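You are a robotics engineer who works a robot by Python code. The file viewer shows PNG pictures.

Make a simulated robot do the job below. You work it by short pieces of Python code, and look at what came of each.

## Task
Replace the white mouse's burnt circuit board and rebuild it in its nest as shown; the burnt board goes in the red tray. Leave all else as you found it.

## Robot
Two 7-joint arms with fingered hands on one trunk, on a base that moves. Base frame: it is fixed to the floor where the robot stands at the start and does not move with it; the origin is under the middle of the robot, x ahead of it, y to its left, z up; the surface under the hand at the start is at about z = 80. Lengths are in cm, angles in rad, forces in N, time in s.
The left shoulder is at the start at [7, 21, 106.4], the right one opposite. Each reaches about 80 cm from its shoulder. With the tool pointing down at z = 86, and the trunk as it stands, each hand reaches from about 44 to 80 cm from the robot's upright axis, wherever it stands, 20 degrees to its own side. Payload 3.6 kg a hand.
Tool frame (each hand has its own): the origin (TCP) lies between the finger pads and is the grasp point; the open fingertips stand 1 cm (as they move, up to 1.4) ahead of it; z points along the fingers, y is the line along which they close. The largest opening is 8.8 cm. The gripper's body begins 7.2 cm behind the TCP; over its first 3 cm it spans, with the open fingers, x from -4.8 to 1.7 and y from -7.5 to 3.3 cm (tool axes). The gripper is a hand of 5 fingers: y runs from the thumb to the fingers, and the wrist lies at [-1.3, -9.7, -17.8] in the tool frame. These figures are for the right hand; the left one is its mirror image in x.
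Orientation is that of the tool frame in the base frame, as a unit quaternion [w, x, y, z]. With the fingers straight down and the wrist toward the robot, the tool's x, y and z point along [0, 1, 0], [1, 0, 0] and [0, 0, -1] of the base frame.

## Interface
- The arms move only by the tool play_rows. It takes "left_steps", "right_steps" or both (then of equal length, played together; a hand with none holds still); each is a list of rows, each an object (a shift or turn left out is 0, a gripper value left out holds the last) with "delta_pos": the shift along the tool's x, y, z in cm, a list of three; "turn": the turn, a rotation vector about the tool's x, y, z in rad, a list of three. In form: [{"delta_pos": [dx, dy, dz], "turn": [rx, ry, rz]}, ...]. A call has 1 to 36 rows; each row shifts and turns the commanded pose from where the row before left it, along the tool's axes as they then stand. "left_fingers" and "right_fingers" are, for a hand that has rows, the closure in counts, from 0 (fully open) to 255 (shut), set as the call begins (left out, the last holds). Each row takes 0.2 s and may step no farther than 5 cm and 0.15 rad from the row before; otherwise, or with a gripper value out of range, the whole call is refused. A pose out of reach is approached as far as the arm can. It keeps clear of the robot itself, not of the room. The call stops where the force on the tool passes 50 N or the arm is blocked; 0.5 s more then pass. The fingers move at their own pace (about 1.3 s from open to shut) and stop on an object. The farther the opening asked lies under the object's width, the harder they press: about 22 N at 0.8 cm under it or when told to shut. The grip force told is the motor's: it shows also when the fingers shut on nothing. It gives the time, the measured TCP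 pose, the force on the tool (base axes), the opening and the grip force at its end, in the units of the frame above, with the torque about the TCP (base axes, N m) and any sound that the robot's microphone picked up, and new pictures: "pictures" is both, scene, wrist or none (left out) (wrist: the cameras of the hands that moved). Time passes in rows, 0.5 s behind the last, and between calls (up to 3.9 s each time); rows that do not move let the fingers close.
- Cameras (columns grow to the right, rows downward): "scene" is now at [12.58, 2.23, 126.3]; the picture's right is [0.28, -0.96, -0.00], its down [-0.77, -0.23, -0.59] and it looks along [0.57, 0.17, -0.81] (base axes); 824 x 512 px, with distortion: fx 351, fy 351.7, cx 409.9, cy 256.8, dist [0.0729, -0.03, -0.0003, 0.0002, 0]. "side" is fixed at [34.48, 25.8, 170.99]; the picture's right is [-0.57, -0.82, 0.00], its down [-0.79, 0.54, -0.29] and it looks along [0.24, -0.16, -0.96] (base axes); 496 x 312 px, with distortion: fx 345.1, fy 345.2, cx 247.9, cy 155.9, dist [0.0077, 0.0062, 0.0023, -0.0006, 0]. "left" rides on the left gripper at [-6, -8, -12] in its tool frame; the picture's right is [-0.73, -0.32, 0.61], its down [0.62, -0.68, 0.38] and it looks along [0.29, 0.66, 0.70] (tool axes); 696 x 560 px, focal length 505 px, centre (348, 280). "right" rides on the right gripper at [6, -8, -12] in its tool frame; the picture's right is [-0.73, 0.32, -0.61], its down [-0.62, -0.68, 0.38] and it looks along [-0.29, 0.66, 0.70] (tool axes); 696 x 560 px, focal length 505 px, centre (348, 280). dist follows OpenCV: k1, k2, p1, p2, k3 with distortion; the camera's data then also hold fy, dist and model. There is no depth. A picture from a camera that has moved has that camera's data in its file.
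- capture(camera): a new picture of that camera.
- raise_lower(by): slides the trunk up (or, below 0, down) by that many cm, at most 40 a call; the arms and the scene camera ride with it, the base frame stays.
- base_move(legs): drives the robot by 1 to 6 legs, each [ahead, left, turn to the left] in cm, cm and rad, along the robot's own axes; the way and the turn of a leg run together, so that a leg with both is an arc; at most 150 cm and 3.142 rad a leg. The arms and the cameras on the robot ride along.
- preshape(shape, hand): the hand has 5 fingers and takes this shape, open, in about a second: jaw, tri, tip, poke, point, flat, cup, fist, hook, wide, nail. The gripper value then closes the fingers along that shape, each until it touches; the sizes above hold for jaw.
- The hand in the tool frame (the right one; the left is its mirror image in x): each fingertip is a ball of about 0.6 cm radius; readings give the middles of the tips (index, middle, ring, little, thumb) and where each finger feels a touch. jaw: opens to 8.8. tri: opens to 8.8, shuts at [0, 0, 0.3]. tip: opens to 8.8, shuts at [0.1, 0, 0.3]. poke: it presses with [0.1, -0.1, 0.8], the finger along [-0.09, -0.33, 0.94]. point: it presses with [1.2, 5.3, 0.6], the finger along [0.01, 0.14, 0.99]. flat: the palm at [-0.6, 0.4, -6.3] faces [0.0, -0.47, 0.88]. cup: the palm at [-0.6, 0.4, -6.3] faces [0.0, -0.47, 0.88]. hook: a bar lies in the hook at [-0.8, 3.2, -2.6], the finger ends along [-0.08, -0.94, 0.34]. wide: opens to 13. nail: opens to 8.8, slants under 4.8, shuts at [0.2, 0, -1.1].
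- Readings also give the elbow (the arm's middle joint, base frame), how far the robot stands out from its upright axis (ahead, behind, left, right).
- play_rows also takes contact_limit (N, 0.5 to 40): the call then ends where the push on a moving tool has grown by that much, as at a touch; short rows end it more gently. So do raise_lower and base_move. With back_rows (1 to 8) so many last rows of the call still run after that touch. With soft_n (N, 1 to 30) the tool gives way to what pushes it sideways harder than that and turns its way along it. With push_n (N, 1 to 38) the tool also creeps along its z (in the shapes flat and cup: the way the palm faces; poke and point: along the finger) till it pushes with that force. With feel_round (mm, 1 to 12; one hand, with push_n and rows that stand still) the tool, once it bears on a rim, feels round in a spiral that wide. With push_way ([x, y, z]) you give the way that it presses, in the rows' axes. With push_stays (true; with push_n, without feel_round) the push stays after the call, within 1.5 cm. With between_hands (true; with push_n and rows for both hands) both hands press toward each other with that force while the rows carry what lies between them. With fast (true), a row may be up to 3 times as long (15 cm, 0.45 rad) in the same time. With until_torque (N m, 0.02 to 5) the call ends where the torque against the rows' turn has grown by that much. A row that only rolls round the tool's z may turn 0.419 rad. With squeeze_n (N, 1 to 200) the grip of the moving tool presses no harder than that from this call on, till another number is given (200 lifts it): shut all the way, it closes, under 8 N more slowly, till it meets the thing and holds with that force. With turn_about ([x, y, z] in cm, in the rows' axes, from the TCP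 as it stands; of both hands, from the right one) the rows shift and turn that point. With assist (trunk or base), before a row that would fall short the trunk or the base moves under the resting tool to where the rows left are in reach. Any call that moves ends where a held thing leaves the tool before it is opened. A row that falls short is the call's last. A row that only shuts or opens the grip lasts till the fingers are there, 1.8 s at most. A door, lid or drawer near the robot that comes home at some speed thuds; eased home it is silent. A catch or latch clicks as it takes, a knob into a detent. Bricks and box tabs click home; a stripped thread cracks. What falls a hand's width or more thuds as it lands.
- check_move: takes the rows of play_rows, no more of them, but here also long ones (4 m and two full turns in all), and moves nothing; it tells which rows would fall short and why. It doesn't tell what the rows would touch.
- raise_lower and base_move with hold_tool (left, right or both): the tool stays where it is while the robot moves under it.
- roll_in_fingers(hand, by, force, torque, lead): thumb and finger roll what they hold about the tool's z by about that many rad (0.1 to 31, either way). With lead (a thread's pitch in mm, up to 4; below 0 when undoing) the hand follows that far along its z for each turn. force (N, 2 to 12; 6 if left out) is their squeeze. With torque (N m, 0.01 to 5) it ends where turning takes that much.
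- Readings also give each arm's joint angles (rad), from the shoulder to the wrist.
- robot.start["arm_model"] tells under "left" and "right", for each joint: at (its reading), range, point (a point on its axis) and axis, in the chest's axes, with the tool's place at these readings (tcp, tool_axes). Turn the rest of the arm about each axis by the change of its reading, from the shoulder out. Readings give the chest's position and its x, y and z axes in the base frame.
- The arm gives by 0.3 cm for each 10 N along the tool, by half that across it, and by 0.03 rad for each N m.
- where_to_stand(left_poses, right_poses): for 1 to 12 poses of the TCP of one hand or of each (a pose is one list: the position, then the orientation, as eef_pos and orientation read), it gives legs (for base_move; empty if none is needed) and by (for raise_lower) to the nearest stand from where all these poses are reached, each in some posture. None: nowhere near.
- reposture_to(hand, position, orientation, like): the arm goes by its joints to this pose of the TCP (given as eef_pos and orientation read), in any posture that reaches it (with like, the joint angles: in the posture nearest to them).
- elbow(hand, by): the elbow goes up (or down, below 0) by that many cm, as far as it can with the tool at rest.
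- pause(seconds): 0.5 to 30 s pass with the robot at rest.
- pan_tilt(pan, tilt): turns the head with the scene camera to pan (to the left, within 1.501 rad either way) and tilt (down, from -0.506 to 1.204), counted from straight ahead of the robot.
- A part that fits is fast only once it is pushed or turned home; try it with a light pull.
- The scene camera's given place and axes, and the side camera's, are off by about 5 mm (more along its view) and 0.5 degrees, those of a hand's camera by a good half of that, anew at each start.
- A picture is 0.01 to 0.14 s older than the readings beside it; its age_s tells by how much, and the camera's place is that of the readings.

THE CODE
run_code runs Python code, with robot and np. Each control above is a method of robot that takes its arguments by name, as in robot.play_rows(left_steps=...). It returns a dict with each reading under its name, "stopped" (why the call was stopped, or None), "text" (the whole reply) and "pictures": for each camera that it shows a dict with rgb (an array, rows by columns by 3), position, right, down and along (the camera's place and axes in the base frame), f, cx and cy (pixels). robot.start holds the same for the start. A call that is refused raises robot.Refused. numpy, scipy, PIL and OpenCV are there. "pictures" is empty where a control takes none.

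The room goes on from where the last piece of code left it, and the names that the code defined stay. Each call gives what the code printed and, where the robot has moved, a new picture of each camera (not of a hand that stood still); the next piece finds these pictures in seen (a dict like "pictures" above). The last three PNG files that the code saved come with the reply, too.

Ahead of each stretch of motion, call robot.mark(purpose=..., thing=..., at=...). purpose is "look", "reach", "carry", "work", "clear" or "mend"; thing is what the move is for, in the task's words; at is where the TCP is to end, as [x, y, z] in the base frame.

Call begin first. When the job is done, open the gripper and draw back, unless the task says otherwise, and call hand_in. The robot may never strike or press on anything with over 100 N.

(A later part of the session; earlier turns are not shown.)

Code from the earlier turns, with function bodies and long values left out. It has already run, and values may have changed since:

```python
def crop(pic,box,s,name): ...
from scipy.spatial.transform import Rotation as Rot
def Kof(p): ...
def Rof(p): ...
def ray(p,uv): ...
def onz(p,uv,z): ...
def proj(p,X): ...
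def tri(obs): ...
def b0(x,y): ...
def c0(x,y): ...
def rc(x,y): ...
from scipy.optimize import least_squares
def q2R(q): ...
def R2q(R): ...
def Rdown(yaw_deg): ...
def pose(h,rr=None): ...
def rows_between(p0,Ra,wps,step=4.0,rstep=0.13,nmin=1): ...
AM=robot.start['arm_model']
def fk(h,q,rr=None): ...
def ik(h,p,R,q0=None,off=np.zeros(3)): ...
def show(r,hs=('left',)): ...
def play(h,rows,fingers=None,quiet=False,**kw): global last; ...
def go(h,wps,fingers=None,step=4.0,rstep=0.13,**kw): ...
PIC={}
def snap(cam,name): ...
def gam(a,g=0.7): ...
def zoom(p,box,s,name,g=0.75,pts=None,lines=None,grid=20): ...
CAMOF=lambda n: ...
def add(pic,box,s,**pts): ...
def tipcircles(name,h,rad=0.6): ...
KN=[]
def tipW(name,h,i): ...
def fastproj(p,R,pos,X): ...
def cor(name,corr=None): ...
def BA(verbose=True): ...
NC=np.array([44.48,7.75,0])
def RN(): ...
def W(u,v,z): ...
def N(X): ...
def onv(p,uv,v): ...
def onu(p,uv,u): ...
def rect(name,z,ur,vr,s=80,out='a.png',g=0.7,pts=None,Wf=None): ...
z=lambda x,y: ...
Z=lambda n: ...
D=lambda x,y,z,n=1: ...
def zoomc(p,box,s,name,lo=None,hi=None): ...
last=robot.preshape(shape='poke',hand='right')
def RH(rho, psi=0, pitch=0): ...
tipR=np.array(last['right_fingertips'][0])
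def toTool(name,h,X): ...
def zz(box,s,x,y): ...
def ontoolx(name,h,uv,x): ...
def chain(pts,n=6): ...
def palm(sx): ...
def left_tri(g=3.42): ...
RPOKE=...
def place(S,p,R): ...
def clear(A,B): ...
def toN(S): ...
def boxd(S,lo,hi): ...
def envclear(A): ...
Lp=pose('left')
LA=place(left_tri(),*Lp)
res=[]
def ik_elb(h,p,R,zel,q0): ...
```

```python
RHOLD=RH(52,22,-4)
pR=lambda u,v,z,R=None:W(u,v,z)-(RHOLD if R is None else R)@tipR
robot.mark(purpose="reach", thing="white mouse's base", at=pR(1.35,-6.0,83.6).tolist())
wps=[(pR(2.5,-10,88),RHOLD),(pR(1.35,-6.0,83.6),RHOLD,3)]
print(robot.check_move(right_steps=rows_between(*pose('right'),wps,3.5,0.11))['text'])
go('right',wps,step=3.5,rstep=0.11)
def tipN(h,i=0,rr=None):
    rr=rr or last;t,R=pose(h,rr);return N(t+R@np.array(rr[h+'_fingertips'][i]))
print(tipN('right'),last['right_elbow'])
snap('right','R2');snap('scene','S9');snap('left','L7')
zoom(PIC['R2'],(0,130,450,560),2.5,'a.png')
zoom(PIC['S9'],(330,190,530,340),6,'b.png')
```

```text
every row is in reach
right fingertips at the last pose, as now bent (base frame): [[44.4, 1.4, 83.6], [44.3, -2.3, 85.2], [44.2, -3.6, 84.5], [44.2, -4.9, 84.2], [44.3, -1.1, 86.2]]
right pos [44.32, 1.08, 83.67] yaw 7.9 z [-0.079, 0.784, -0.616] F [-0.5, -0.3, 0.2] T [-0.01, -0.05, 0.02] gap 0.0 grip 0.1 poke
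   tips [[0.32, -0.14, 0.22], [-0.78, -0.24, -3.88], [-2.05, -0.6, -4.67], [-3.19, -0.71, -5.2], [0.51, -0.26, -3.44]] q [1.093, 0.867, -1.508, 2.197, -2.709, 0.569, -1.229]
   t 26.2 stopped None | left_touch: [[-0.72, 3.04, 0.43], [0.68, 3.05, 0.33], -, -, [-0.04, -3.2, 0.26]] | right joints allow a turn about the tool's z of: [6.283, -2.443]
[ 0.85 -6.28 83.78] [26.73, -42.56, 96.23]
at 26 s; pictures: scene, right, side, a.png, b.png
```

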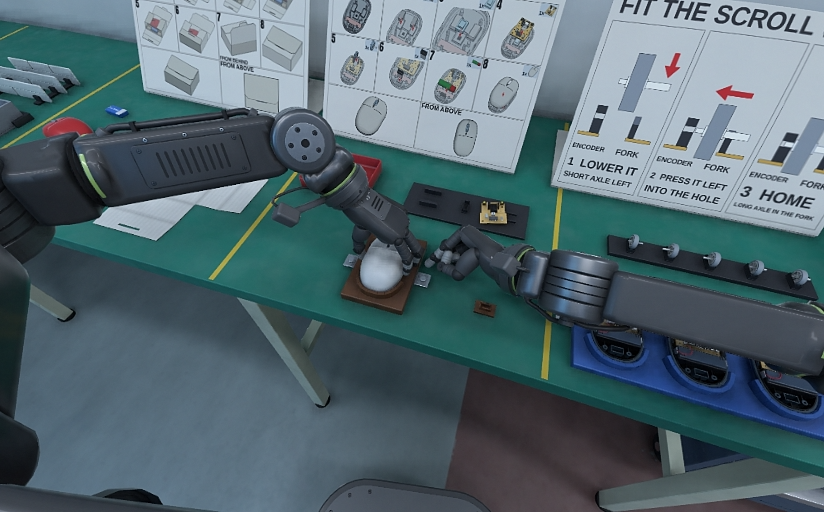

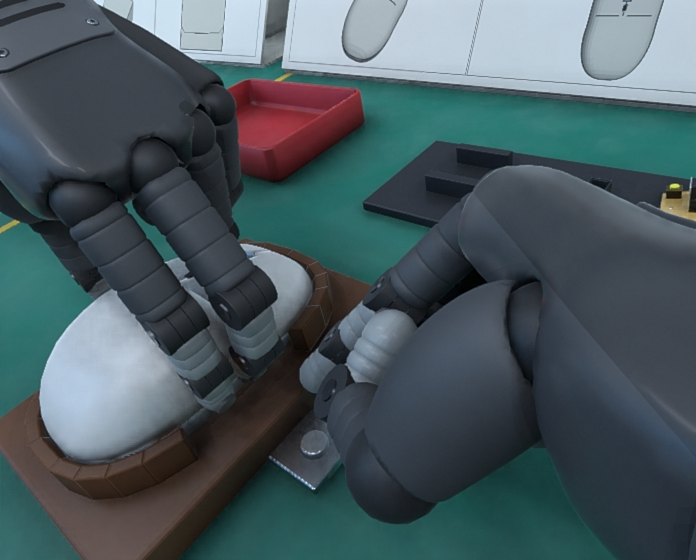

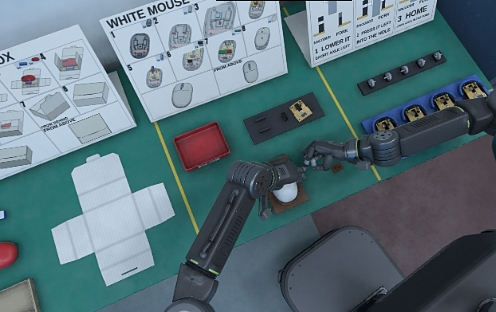

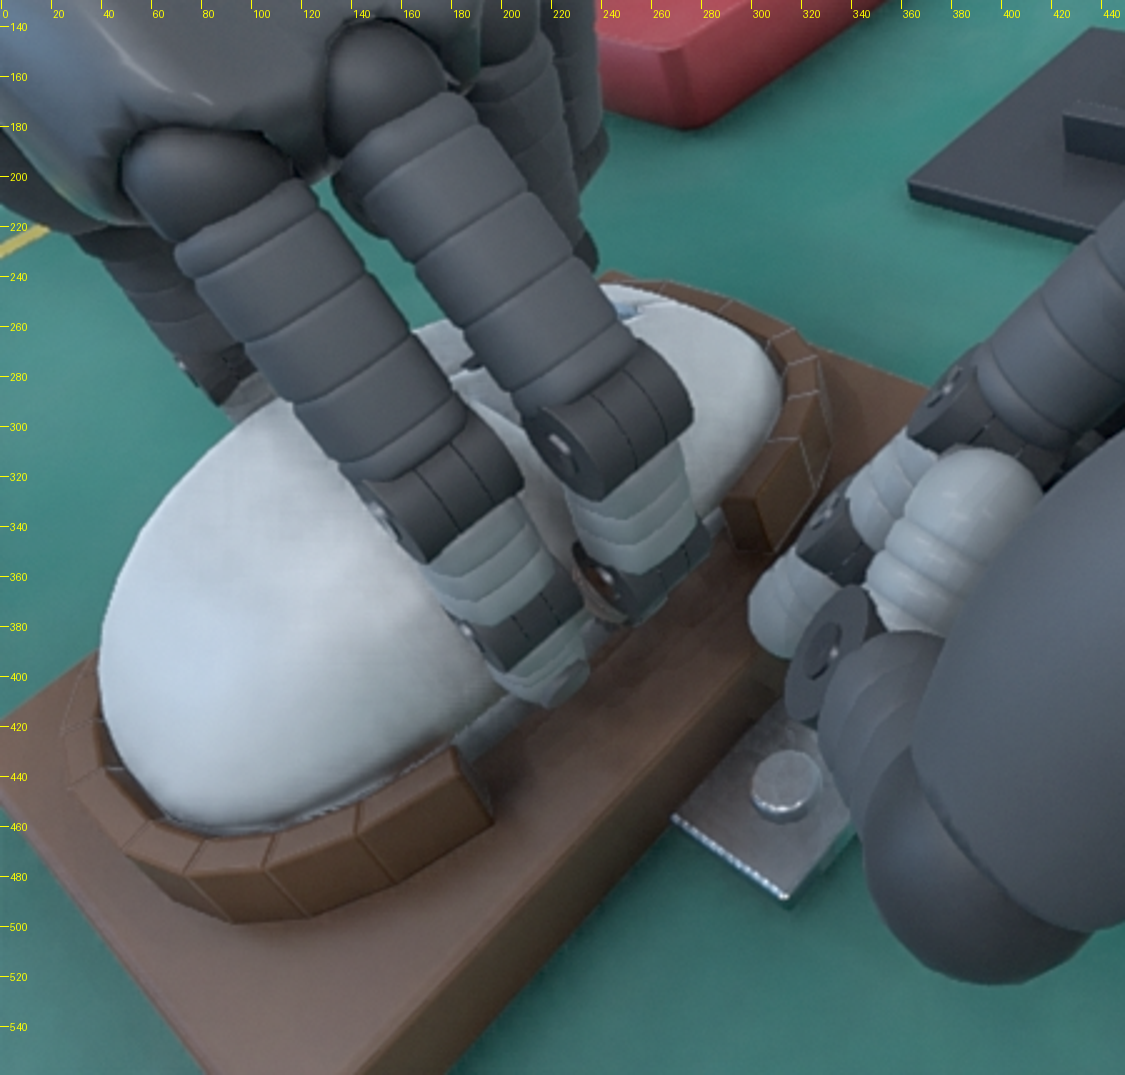

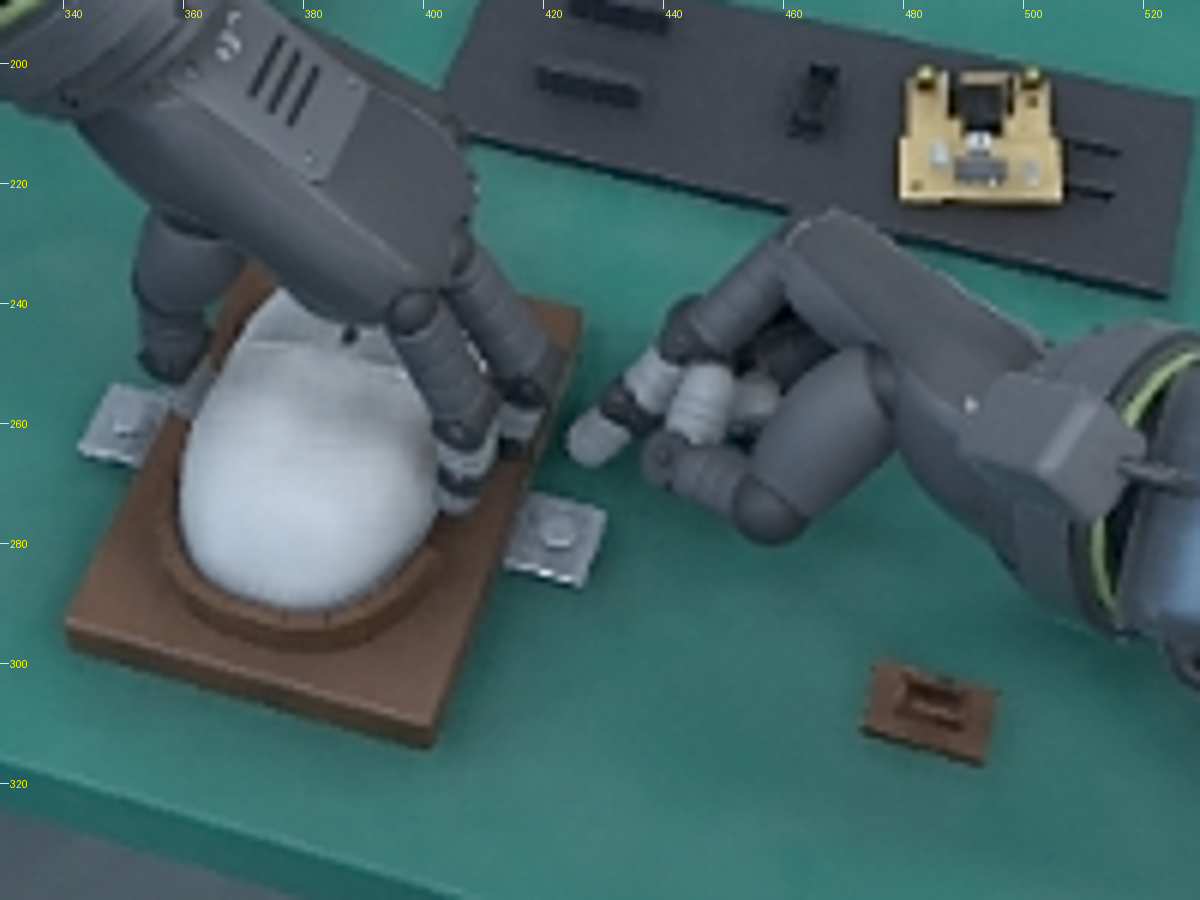

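```python
add('R2',(0,130),2.5,tRn=(788,898),bR=(785,778),mNL=(908,183),mFL=(1090,27))
add('S9',(330,190),6,nNR=(433,733),nNL=(66,627),nFR=(583,312),tRn=(582,586),tRf=(606,516),bR=(558,533),mNR=(1166,290))
KN.append(('S9',tipW('S9','right',0),zz((330,190),6,593,441),1.0))
BA(False)
wall=[W(-2.88,-3.66,81.44),W(-2.88,-3.66,82.57),W(2.55,-3.72,81.44),W(2.55,-3.72,82.57),W(1.35,-3.2,82.1),W(1.35,-3.2,82.5)]
zoom(PIC['R2'],(150,270,380,450),5,'a.png',g=0.55,pts=proj(cor('R2'),wall),lines=tipcircles('R2','right')[:1]+tipcircles('R2','left')[:2])
```

```text
rms 0.402855293066265 bad []
scene [0.35 0.24 0.56] [-0.1  -0.41 -0.17]
side [ 0.04  0.24 -0.29] [ 0.47 -0.22  0.12]
left [-0.02  0.07  0.08] [-0.14 -0.02  0.03]
right [-0.08  0.11  0.14] [ 0.26 -0.03  0.19]
at 26 s; pictures: a.png
```

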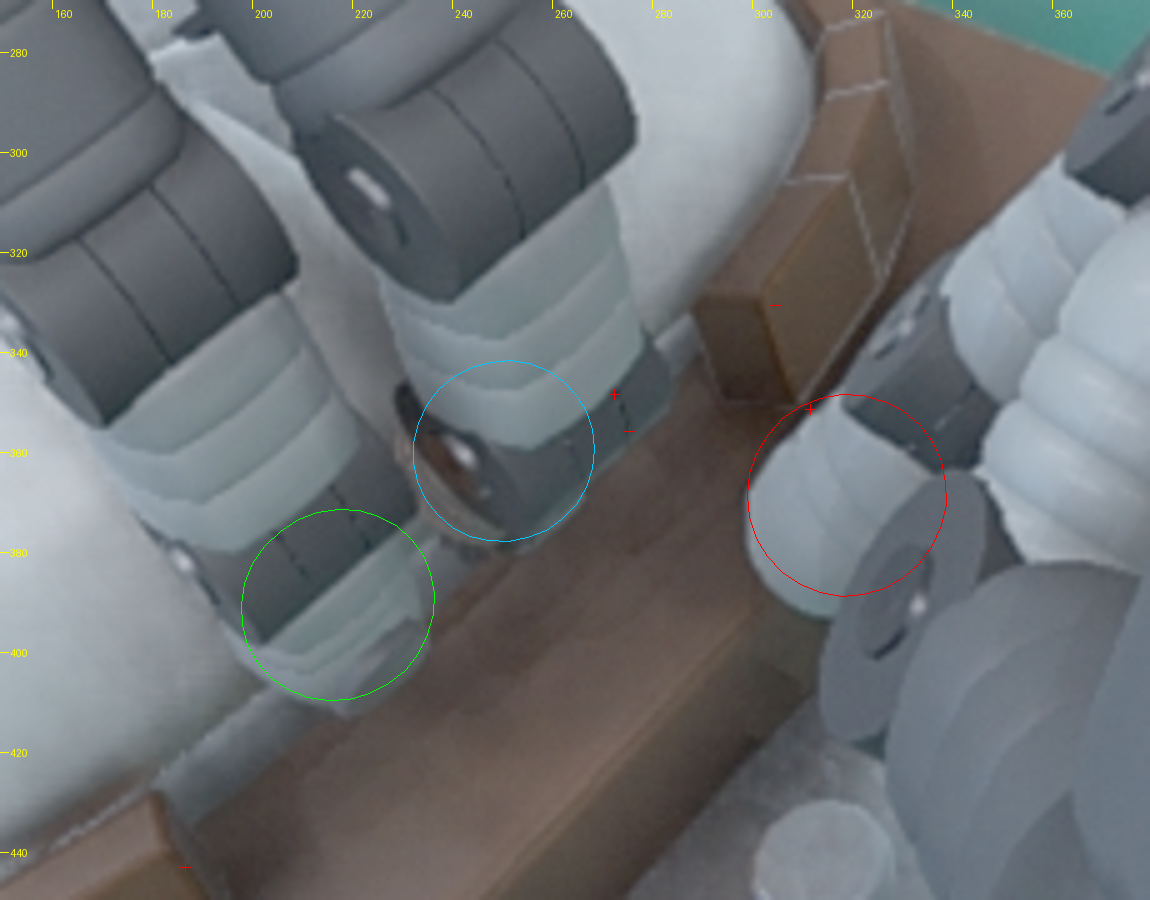

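```python
tipR=np.array([0.25,-0.1,0.27])
robot.mark(purpose="reach", thing="white mouse's base", at=pR(1.35,-3.7,82.15).tolist())
go('right',[(pR(1.3,-4.6,82.25),RHOLD,3),(pR(1.3,-3.4,82.1),RHOLD,6)],step=1.0,contact_limit=3)
t,R=pose('right');print(N(t+R@tipR),last['left_contact_force'])
snap('right','R3');snap('scene','S10')
zoom(PIC['R3'],(150,230,450,480),4,'a.png',g=0.55)
zoom(PIC['S10'],(330,190,530,340),6,'b.png')
```

```text
right pos [45.17, 3.78, 82.19] yaw 8.0 z [-0.085, 0.784, -0.615] F [-0.1, 0.3, 2.8] T [0.03, 0.03, 0.02] gap 0.0 grip 0.1 poke
   tips [[0.18, -0.1, 0.27], [-0.78, -0.24, -3.88], [-2.05, -0.6, -4.67], [-3.19, -0.71, -5.2], [0.51, -0.26, -3.44]] q [1.007, 0.759, -1.443, 2.114, -2.709, 0.604, -1.285]
   t 29.2 stopped stopped in row 9 (right hand): the force on the tool changed by as much as was asked; the commanded pose now lies on the row's line, as far along as the tool got | left_touch: [[-0.73, 3.07, 0.4], [0.75, 2.97, 0.4], -, -, [0.03, -3.3, 0.27]] | right_touch: [[-0.18, 0.13, 0.64], -, -, -, -] | right joints allow a turn about the tool's z of: [6.283, -2.443] | stopped in row 9 (right hand): the force on the tool changed by as much as was asked; the commanded pose now lies on the row's line, as far along as the tool got
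[ 1.21 -3.45 82.22] [0.1, 0.2, 0.8]
at 29 s; pictures: scene, right, side, a.png, b.png
```

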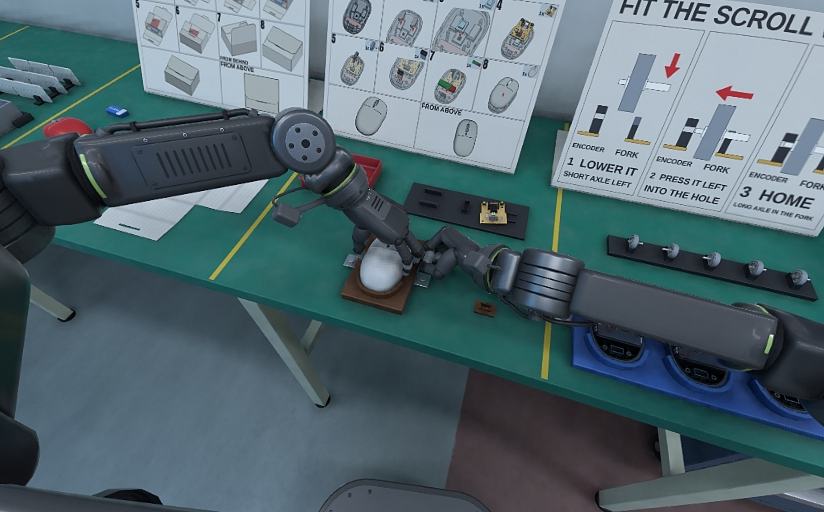

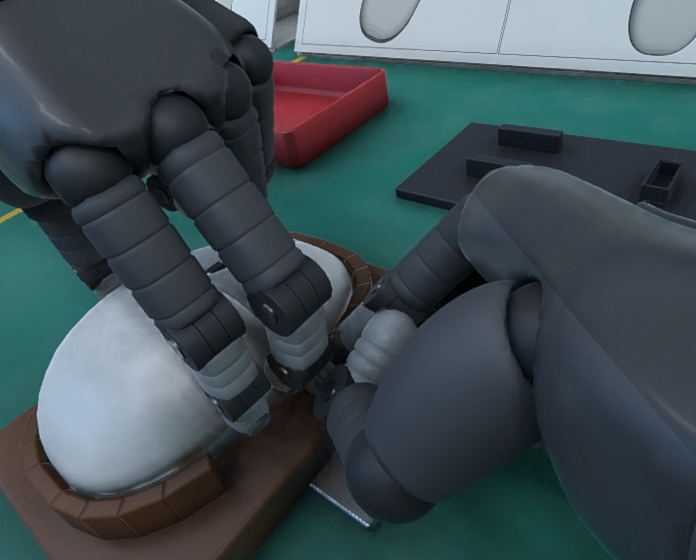

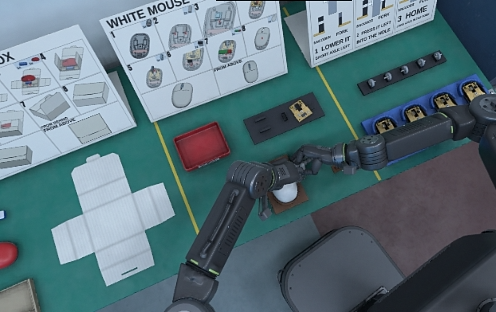

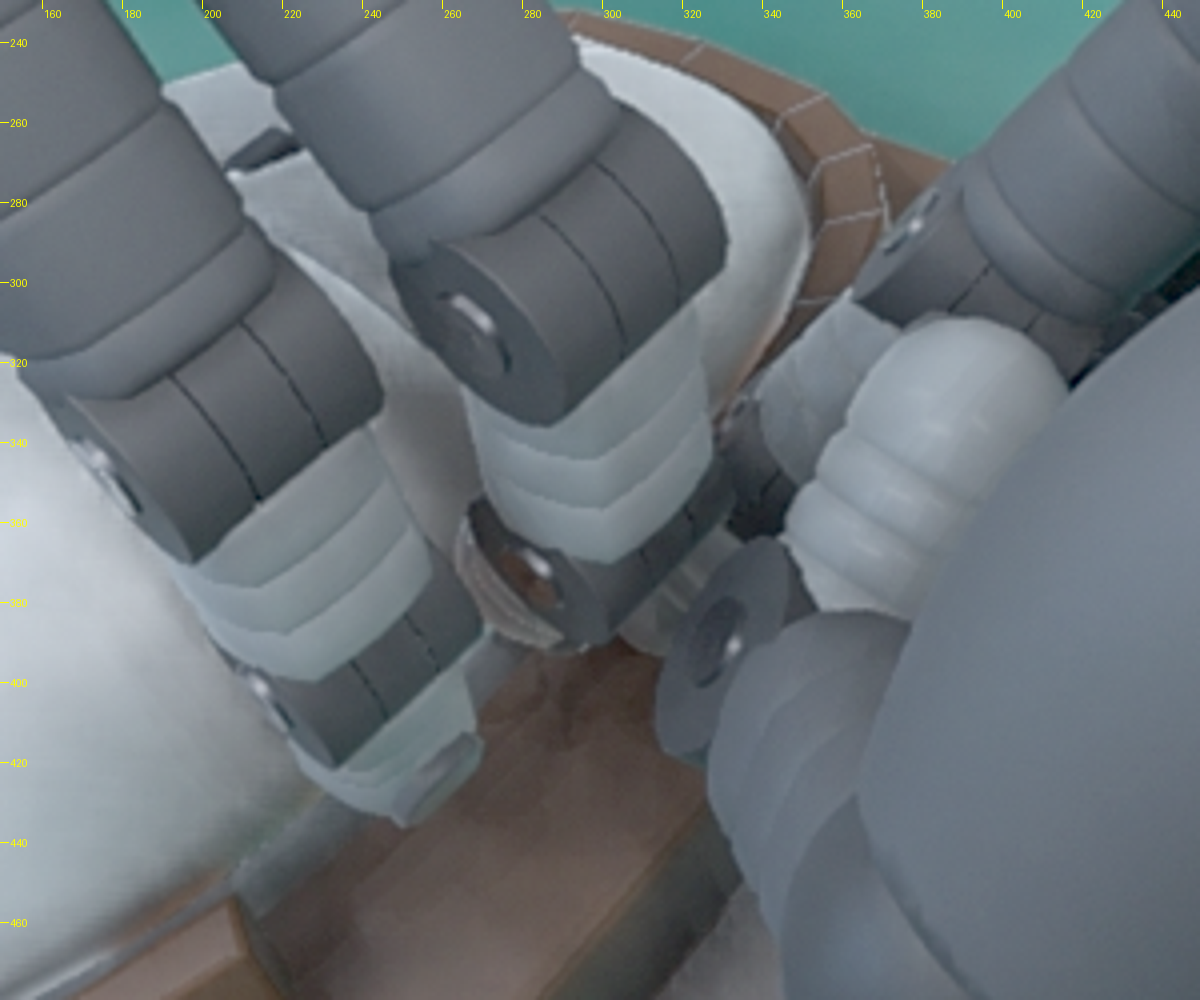

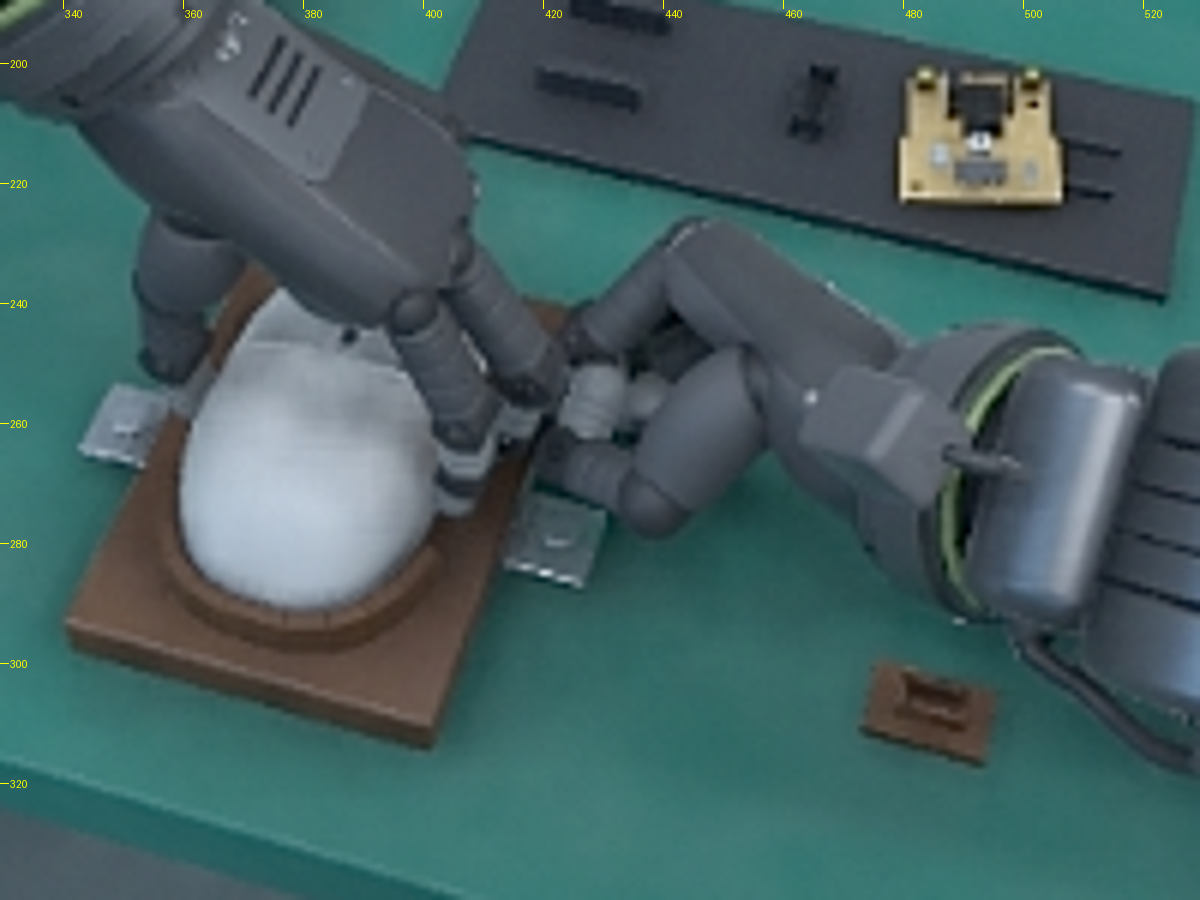

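```python
def wayT(h,nvec):
    v=pose(h)[1].T@RN()@np.array(nvec,float);return (v/np.linalg.norm(v)).tolist()
def touchN(h,rr=None):
    rr=rr or last;t,R=pose(h,rr);out=[]
    for l in rr['text'].split('\n'):
        if l.startswith(h+'_touch'):
            for i,x in enumerate(eval(l.split(':',1)[1].replace(' -,',' None,').replace(' -]',' None]').replace('[-,','[None,'))):
                if x is not None: out.append((i,N(t+R@np.array(x)).round(2).tolist(),(RN().T@R@(np.array(x)-np.array(rr[h+'_fingertips'][i]))).round(2).tolist()))
    return out
def FN(h,rr=None):
    rr=rr or last;return RN().T@np.array(rr.get(h+'_mean force',rr[h+'_contact_force']))
robot.mark(purpose="work", thing="white mouse's base", at=pR(1.25,-3.3,82.2).tolist())
play('right',Z(5),push_n=8,push_way=wayT('right',(0,1,0.0)),push_stays=True)
print(tipN('right'),touchN('right'),FN('right'),'L',FN('left'),touchN('left'),N(pose('left')[0]))
snap('right','R4')
zoom(PIC['R4'],(150,230,450,480),4,'a.png',g=0.55)
```

```text
right pos [45.25, 3.74, 82.19] yaw 7.8 z [-0.083, 0.783, -0.616] F [-0.4, -8.4, 2.5] T [0.03, 0.0, 0.01] gap 0.0 grip 0.2 poke
   tips [[0.24, -0.17, 0.18], [-0.78, -0.24, -3.88], [-2.05, -0.6, -4.67], [-3.19, -0.71, -5.2], [0.51, -0.26, -3.44]] q [1.009, 0.75, -1.442, 2.108, -2.707, 0.611, -1.286]
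   t 30.8 stopped None | left_mean force: [-0.23, 1.58, 0.61] | left_touch: [[-0.66, 2.99, 0.4], [0.82, 2.95, 0.41], -, -, [-0.03, -3.25, 0.36]] | right_mean force: [-0.81, -6.24, 3.65] | right_still pressing with: 8 | right_touch: [[0.18, 0.03, 0.8], -, -, -, -] | right joints allow a turn about the tool's z of: [6.283, -2.443]
[ 1.26 -3.57 82.26] [(0, [1.32, -3.08, 81.84], [0.06, 0.5, -0.42])] [ 0.38 -6.28  3.65] L [-0.52  1.51  0.61] [(0, [-1.05, -2.92, 83.1], [0.14, 0.4, -0.07]), (1, [0.43, -2.87, 83.09], [0.01, 0.45, -0.16]), (4, [-0.46, 3.32, 83.16], [-0.09, -0.45, -0.1])] [-0.41  0.07 83.51]
at 31 s; pictures: scene, side, a.png
```

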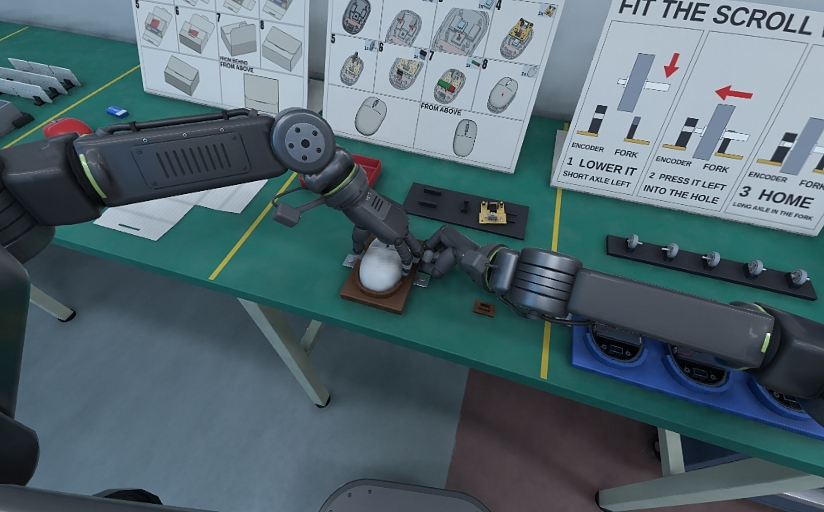

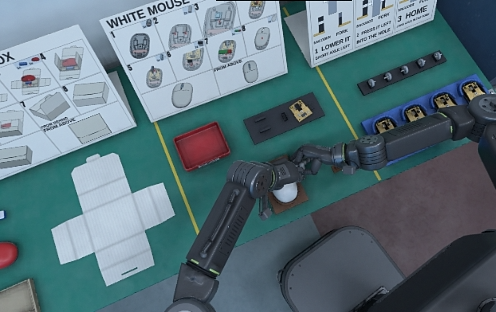

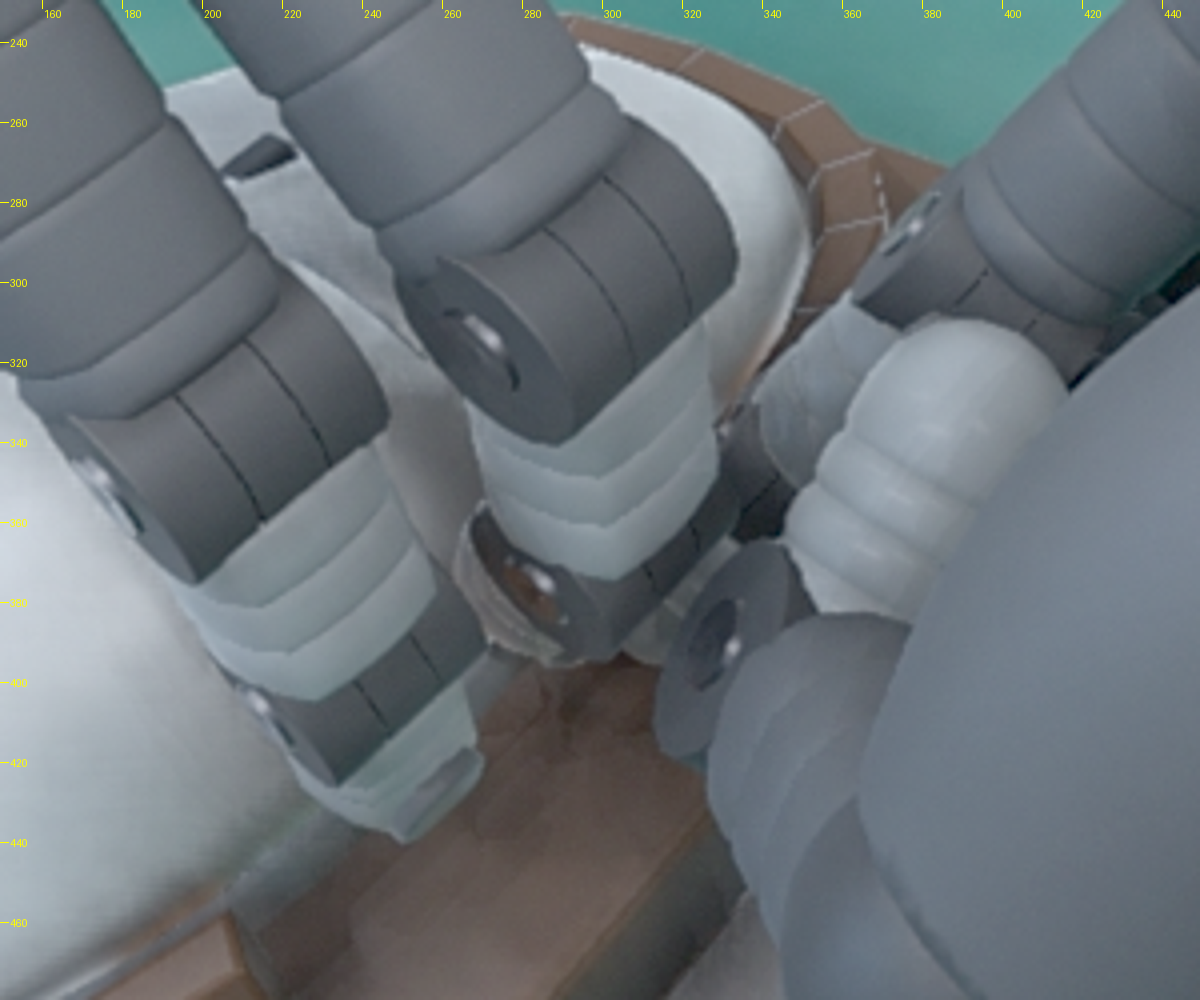

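```python
play('right',Z(5),push_n=20,push_way=wayT('right',(0,1,0.0)),push_stays=True)
print(tipN('right'),touchN('right'),FN('right'),'L',FN('left'),N(pose('left')[0]))
SHELL_GRIP=pose('left');snap('left','L8')
robot.mark(purpose="work", thing="white mouse's top shell", at=W(-0.4,0.07,84.3).tolist())
play('left',D(0,0,-0.8,8)+Z(2),contact_limit=14,squeeze_n=18)
print(tipN('right'),touchN('right'),FN('right'),'L',FN('left'),touchN('left'),N(pose('left')[0]))
snap('right','R5');snap('left','L9')
zoom(PIC['R5'],(0,230,450,560),2.6,'a.png',g=0.55)
zoom(PIC['L9'],(250,150,696,560),2.5,'b.png')
```

```text
right pos [45.38, 3.67, 82.17] yaw 7.9 z [-0.085, 0.781, -0.619] F [-3.1, -19.2, 0.6] T [-0.03, 0.0, 0.06] gap 0.0 grip 0.0 poke
   tips [[0.24, -0.17, 0.18], [-0.78, -0.24, -3.88], [-2.05, -0.6, -4.67], [-3.19, -0.71, -5.2], [0.51, -0.26, -3.44]] q [1.012, 0.745, -1.443, 2.105, -2.704, 0.618, -1.288]
   t 32.2 stopped None | left_mean force: [0.19, 3.7, 0.7] | left_touch: [[-0.68, 2.82, 0.46], [0.79, 2.86, 0.39], -, -, [0.0, -3.39, 0.32]] | right_mean force: [-1.99, -15.86, 1.95] | right_still pressing with: 20 | right_touch: [[0.29, 0.06, 0.81], -, -, -, -] | right joints allow a turn about the tool's z of: [6.283, -2.618]
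[ 1.4  -3.62 82.24] [(0, [1.46, -3.04, 81.9], [0.06, 0.58, -0.34])] [  1.04 -15.95   1.95] L [-0.51  3.67  0.7 ] [-0.3  -0.13 83.66]
left pos [44.07, 7.88, 84.45] yaw -100.4 z [0.007, 0.005, -1.0] F [-2.0, 7.3, 2.0] T [0.06, -0.03, 0.08] gap 5.44 grip 17.8 tri
   tips [[-0.76, 3.09, 0.29], [0.64, 3.12, 0.3], [2.09, -0.39, -5.49], [3.13, -0.46, -5.9], [-0.19, -3.87, 0.13]] q [1.447, 0.808, -1.543, 1.869, 1.918, -1.058, -0.819]
   t 34.8 stopped None | left_mean force: [-0.68, 6.41, 1.04] | left_touch: [[-0.69, 2.8, 0.44], [0.68, 2.71, 0.36], -, -, [-0.13, -3.53, 0.28]] | right_mean force: [-8.3, -12.66, 8.23] | right_still pressing with: 20 | right_touch: [[-0.21, 1.09, -0.78], -, -, -, -] | left joints allow a turn about the tool's z of: [1.396, -3.665]
[ 1.23 -2.69 82.39] [(0, [2.62, -3.3, 82.74], [1.38, -0.61, 0.35])] [ -5.76 -14.     8.23] L [-1.88  6.17  1.04] [(0, [-1.09, -2.75, 83.99], [0.07, 0.29, -0.15]), (1, [0.28, -2.65, 84.08], [0.04, 0.41, -0.06]), (4, [-0.58, 3.58, 84.19], [0.06, -0.34, -0.15])] [-0.43  0.05 84.45]
at 35 s; pictures: scene, right, left, side, a.png, b.png
```

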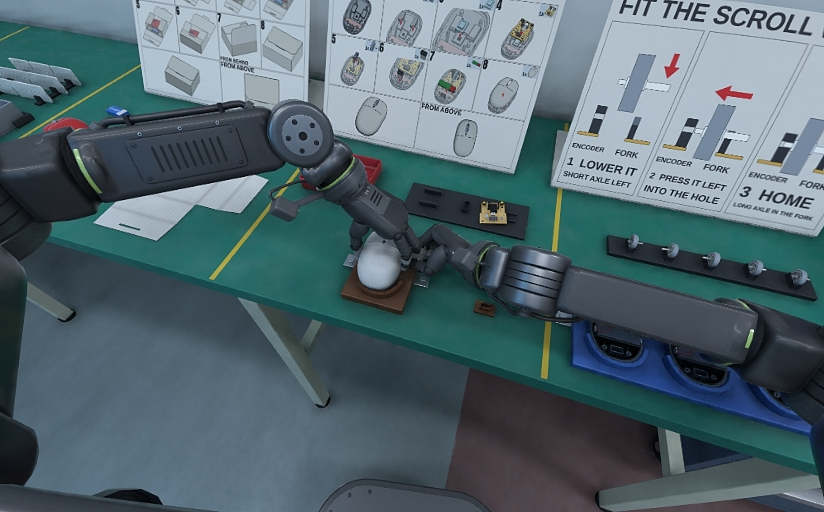

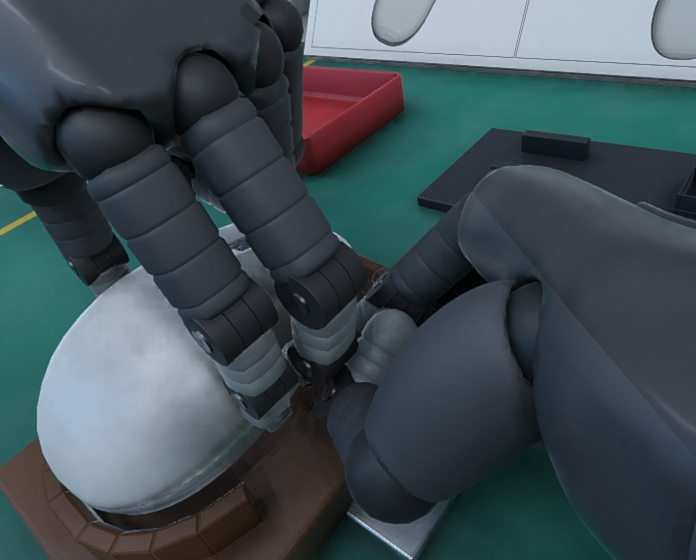

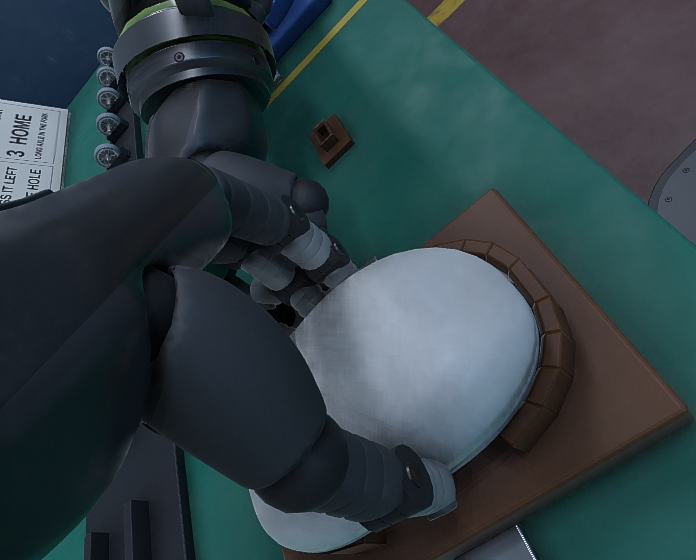

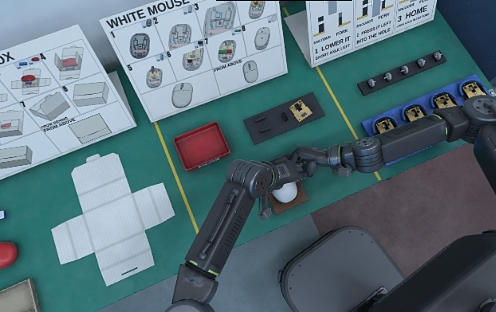

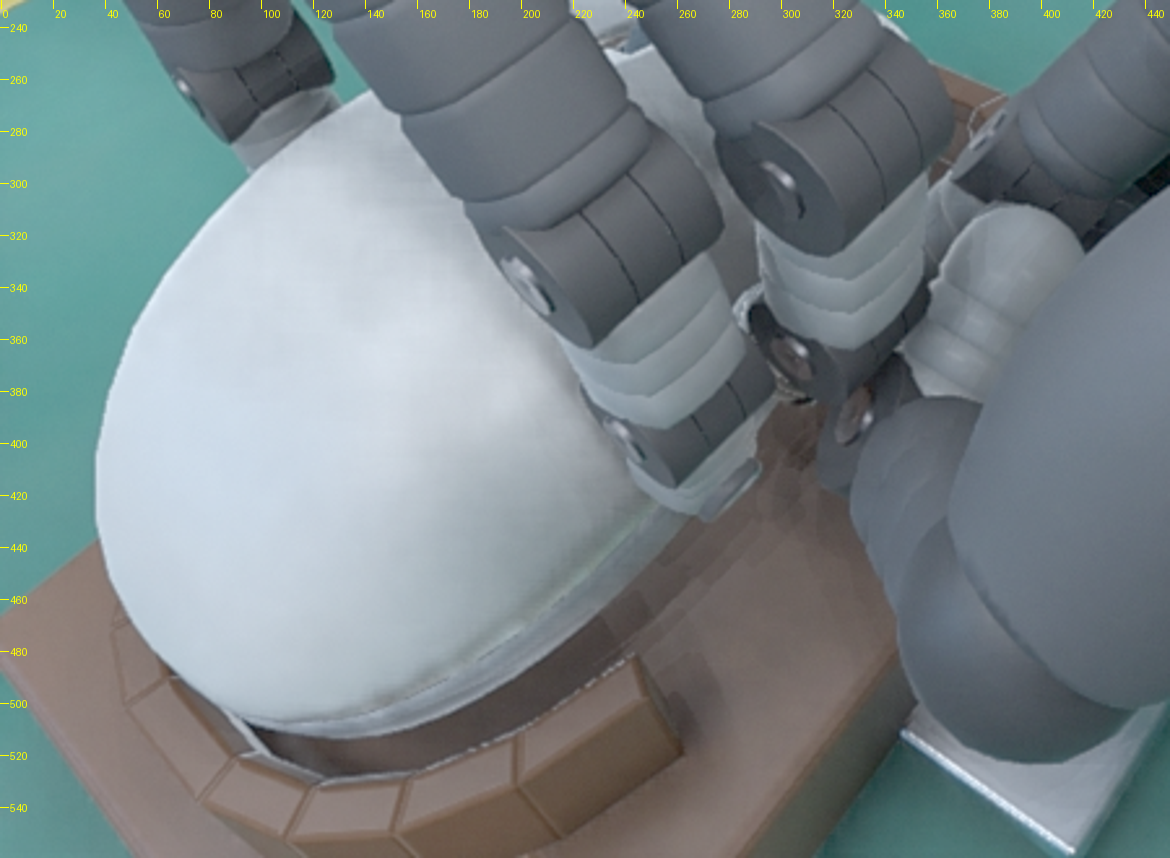

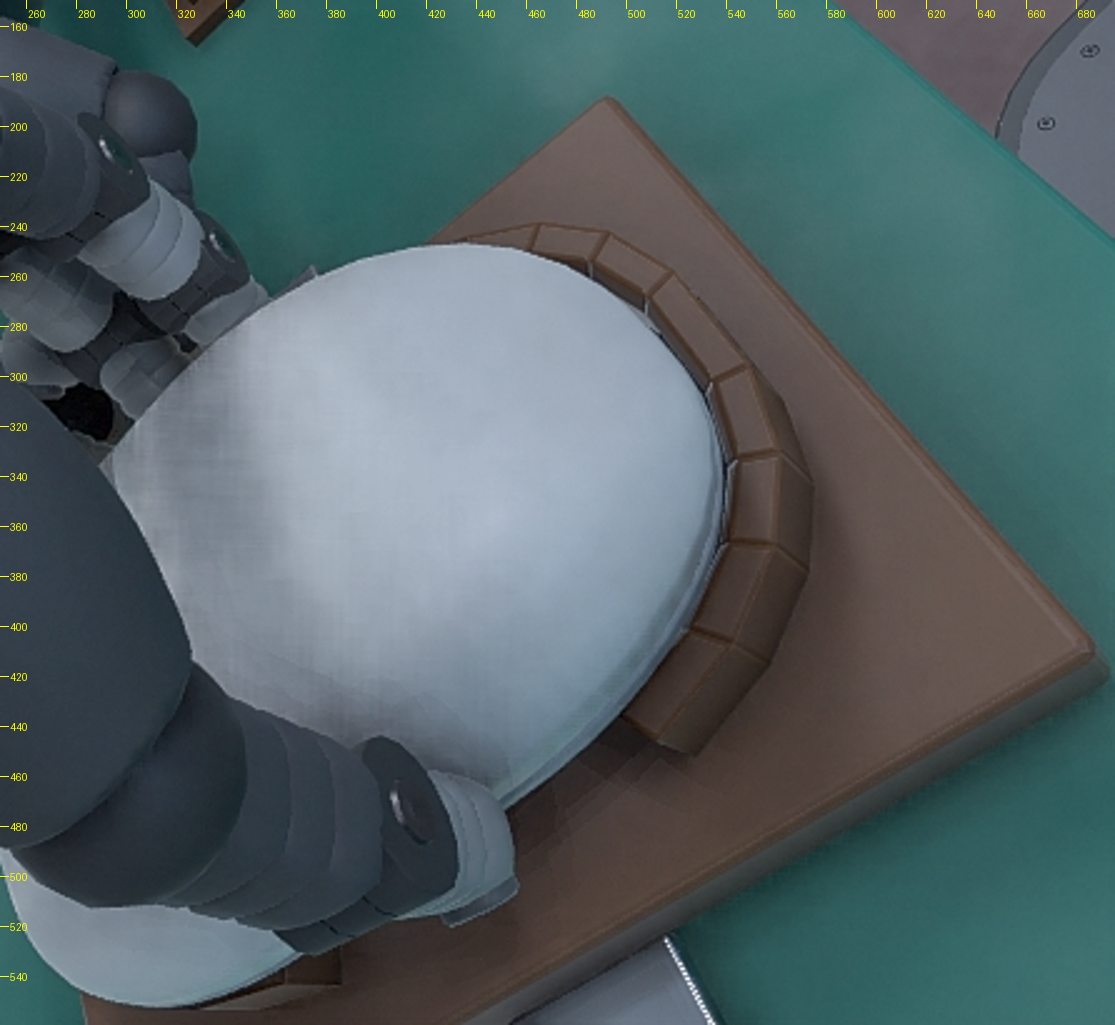

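```python
robot.mark(purpose="mend", thing="white mouse's base", at=pR(0.9,-6.0,83.0).tolist())
go('right',[(pR(1.1,-4.2,82.45),RHOLD,3),(pR(0.9,-6.0,83.0),RHOLD,2)],step=1.0)
print(tipN('right'),'L',FN('left'),touchN('left'),N(pose('left')[0]),last['left_fingertips'])
snap('right','R6');snap('left','L10')
zoom(PIC['R6'],(0,200,450,560),2.6,'a.png',g=0.55)
zoom(PIC['L10'],(250,150,696,560),2.5,'b.png')
```

```text
right pos [44.6, 2.26, 82.68] yaw 8.5 z [-0.092, 0.784, -0.614] F [0.2, 0.0, 1.4] T [-0.03, 0.02, 0.0] gap 0.0 grip 0.1 poke
   tips [[0.14, 0.16, 0.27], [-0.78, -0.24, -3.88], [-2.05, -0.6, -4.67], [-3.19, -0.71, -5.2], [0.51, -0.26, -3.44]] q [1.009, 0.813, -1.438, 2.152, -2.683, 0.585, -1.306]
   t 36.8 stopped None | left_touch: [[-0.72, 2.87, 0.36], [0.72, 3.03, 0.42], -, -, [0.26, -3.25, 0.3]] | right joints allow a turn about the tool's z of: [6.283, -2.443]
[ 1.21 -5.03 82.63] L [-1.19  0.38 -1.7 ] [(0, [-1.21, -2.95, 83.89], [0.04, 0.41, 0.05]), (1, [0.24, -3.1, 83.83], [0.06, 0.39, -0.07]), (4, [-0.26, 3.17, 83.95], [-0.01, -0.51, -0.03])] [-0.5  -0.08 84.25] [[-0.76, 3.28, 0.41], [0.66, 3.42, 0.35], [2.09, -0.39, -5.49], [3.13, -0.46, -5.9], [0.27, -3.76, 0.27]]
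at 37 s; pictures: scene, right, side, a.png, b.png
```

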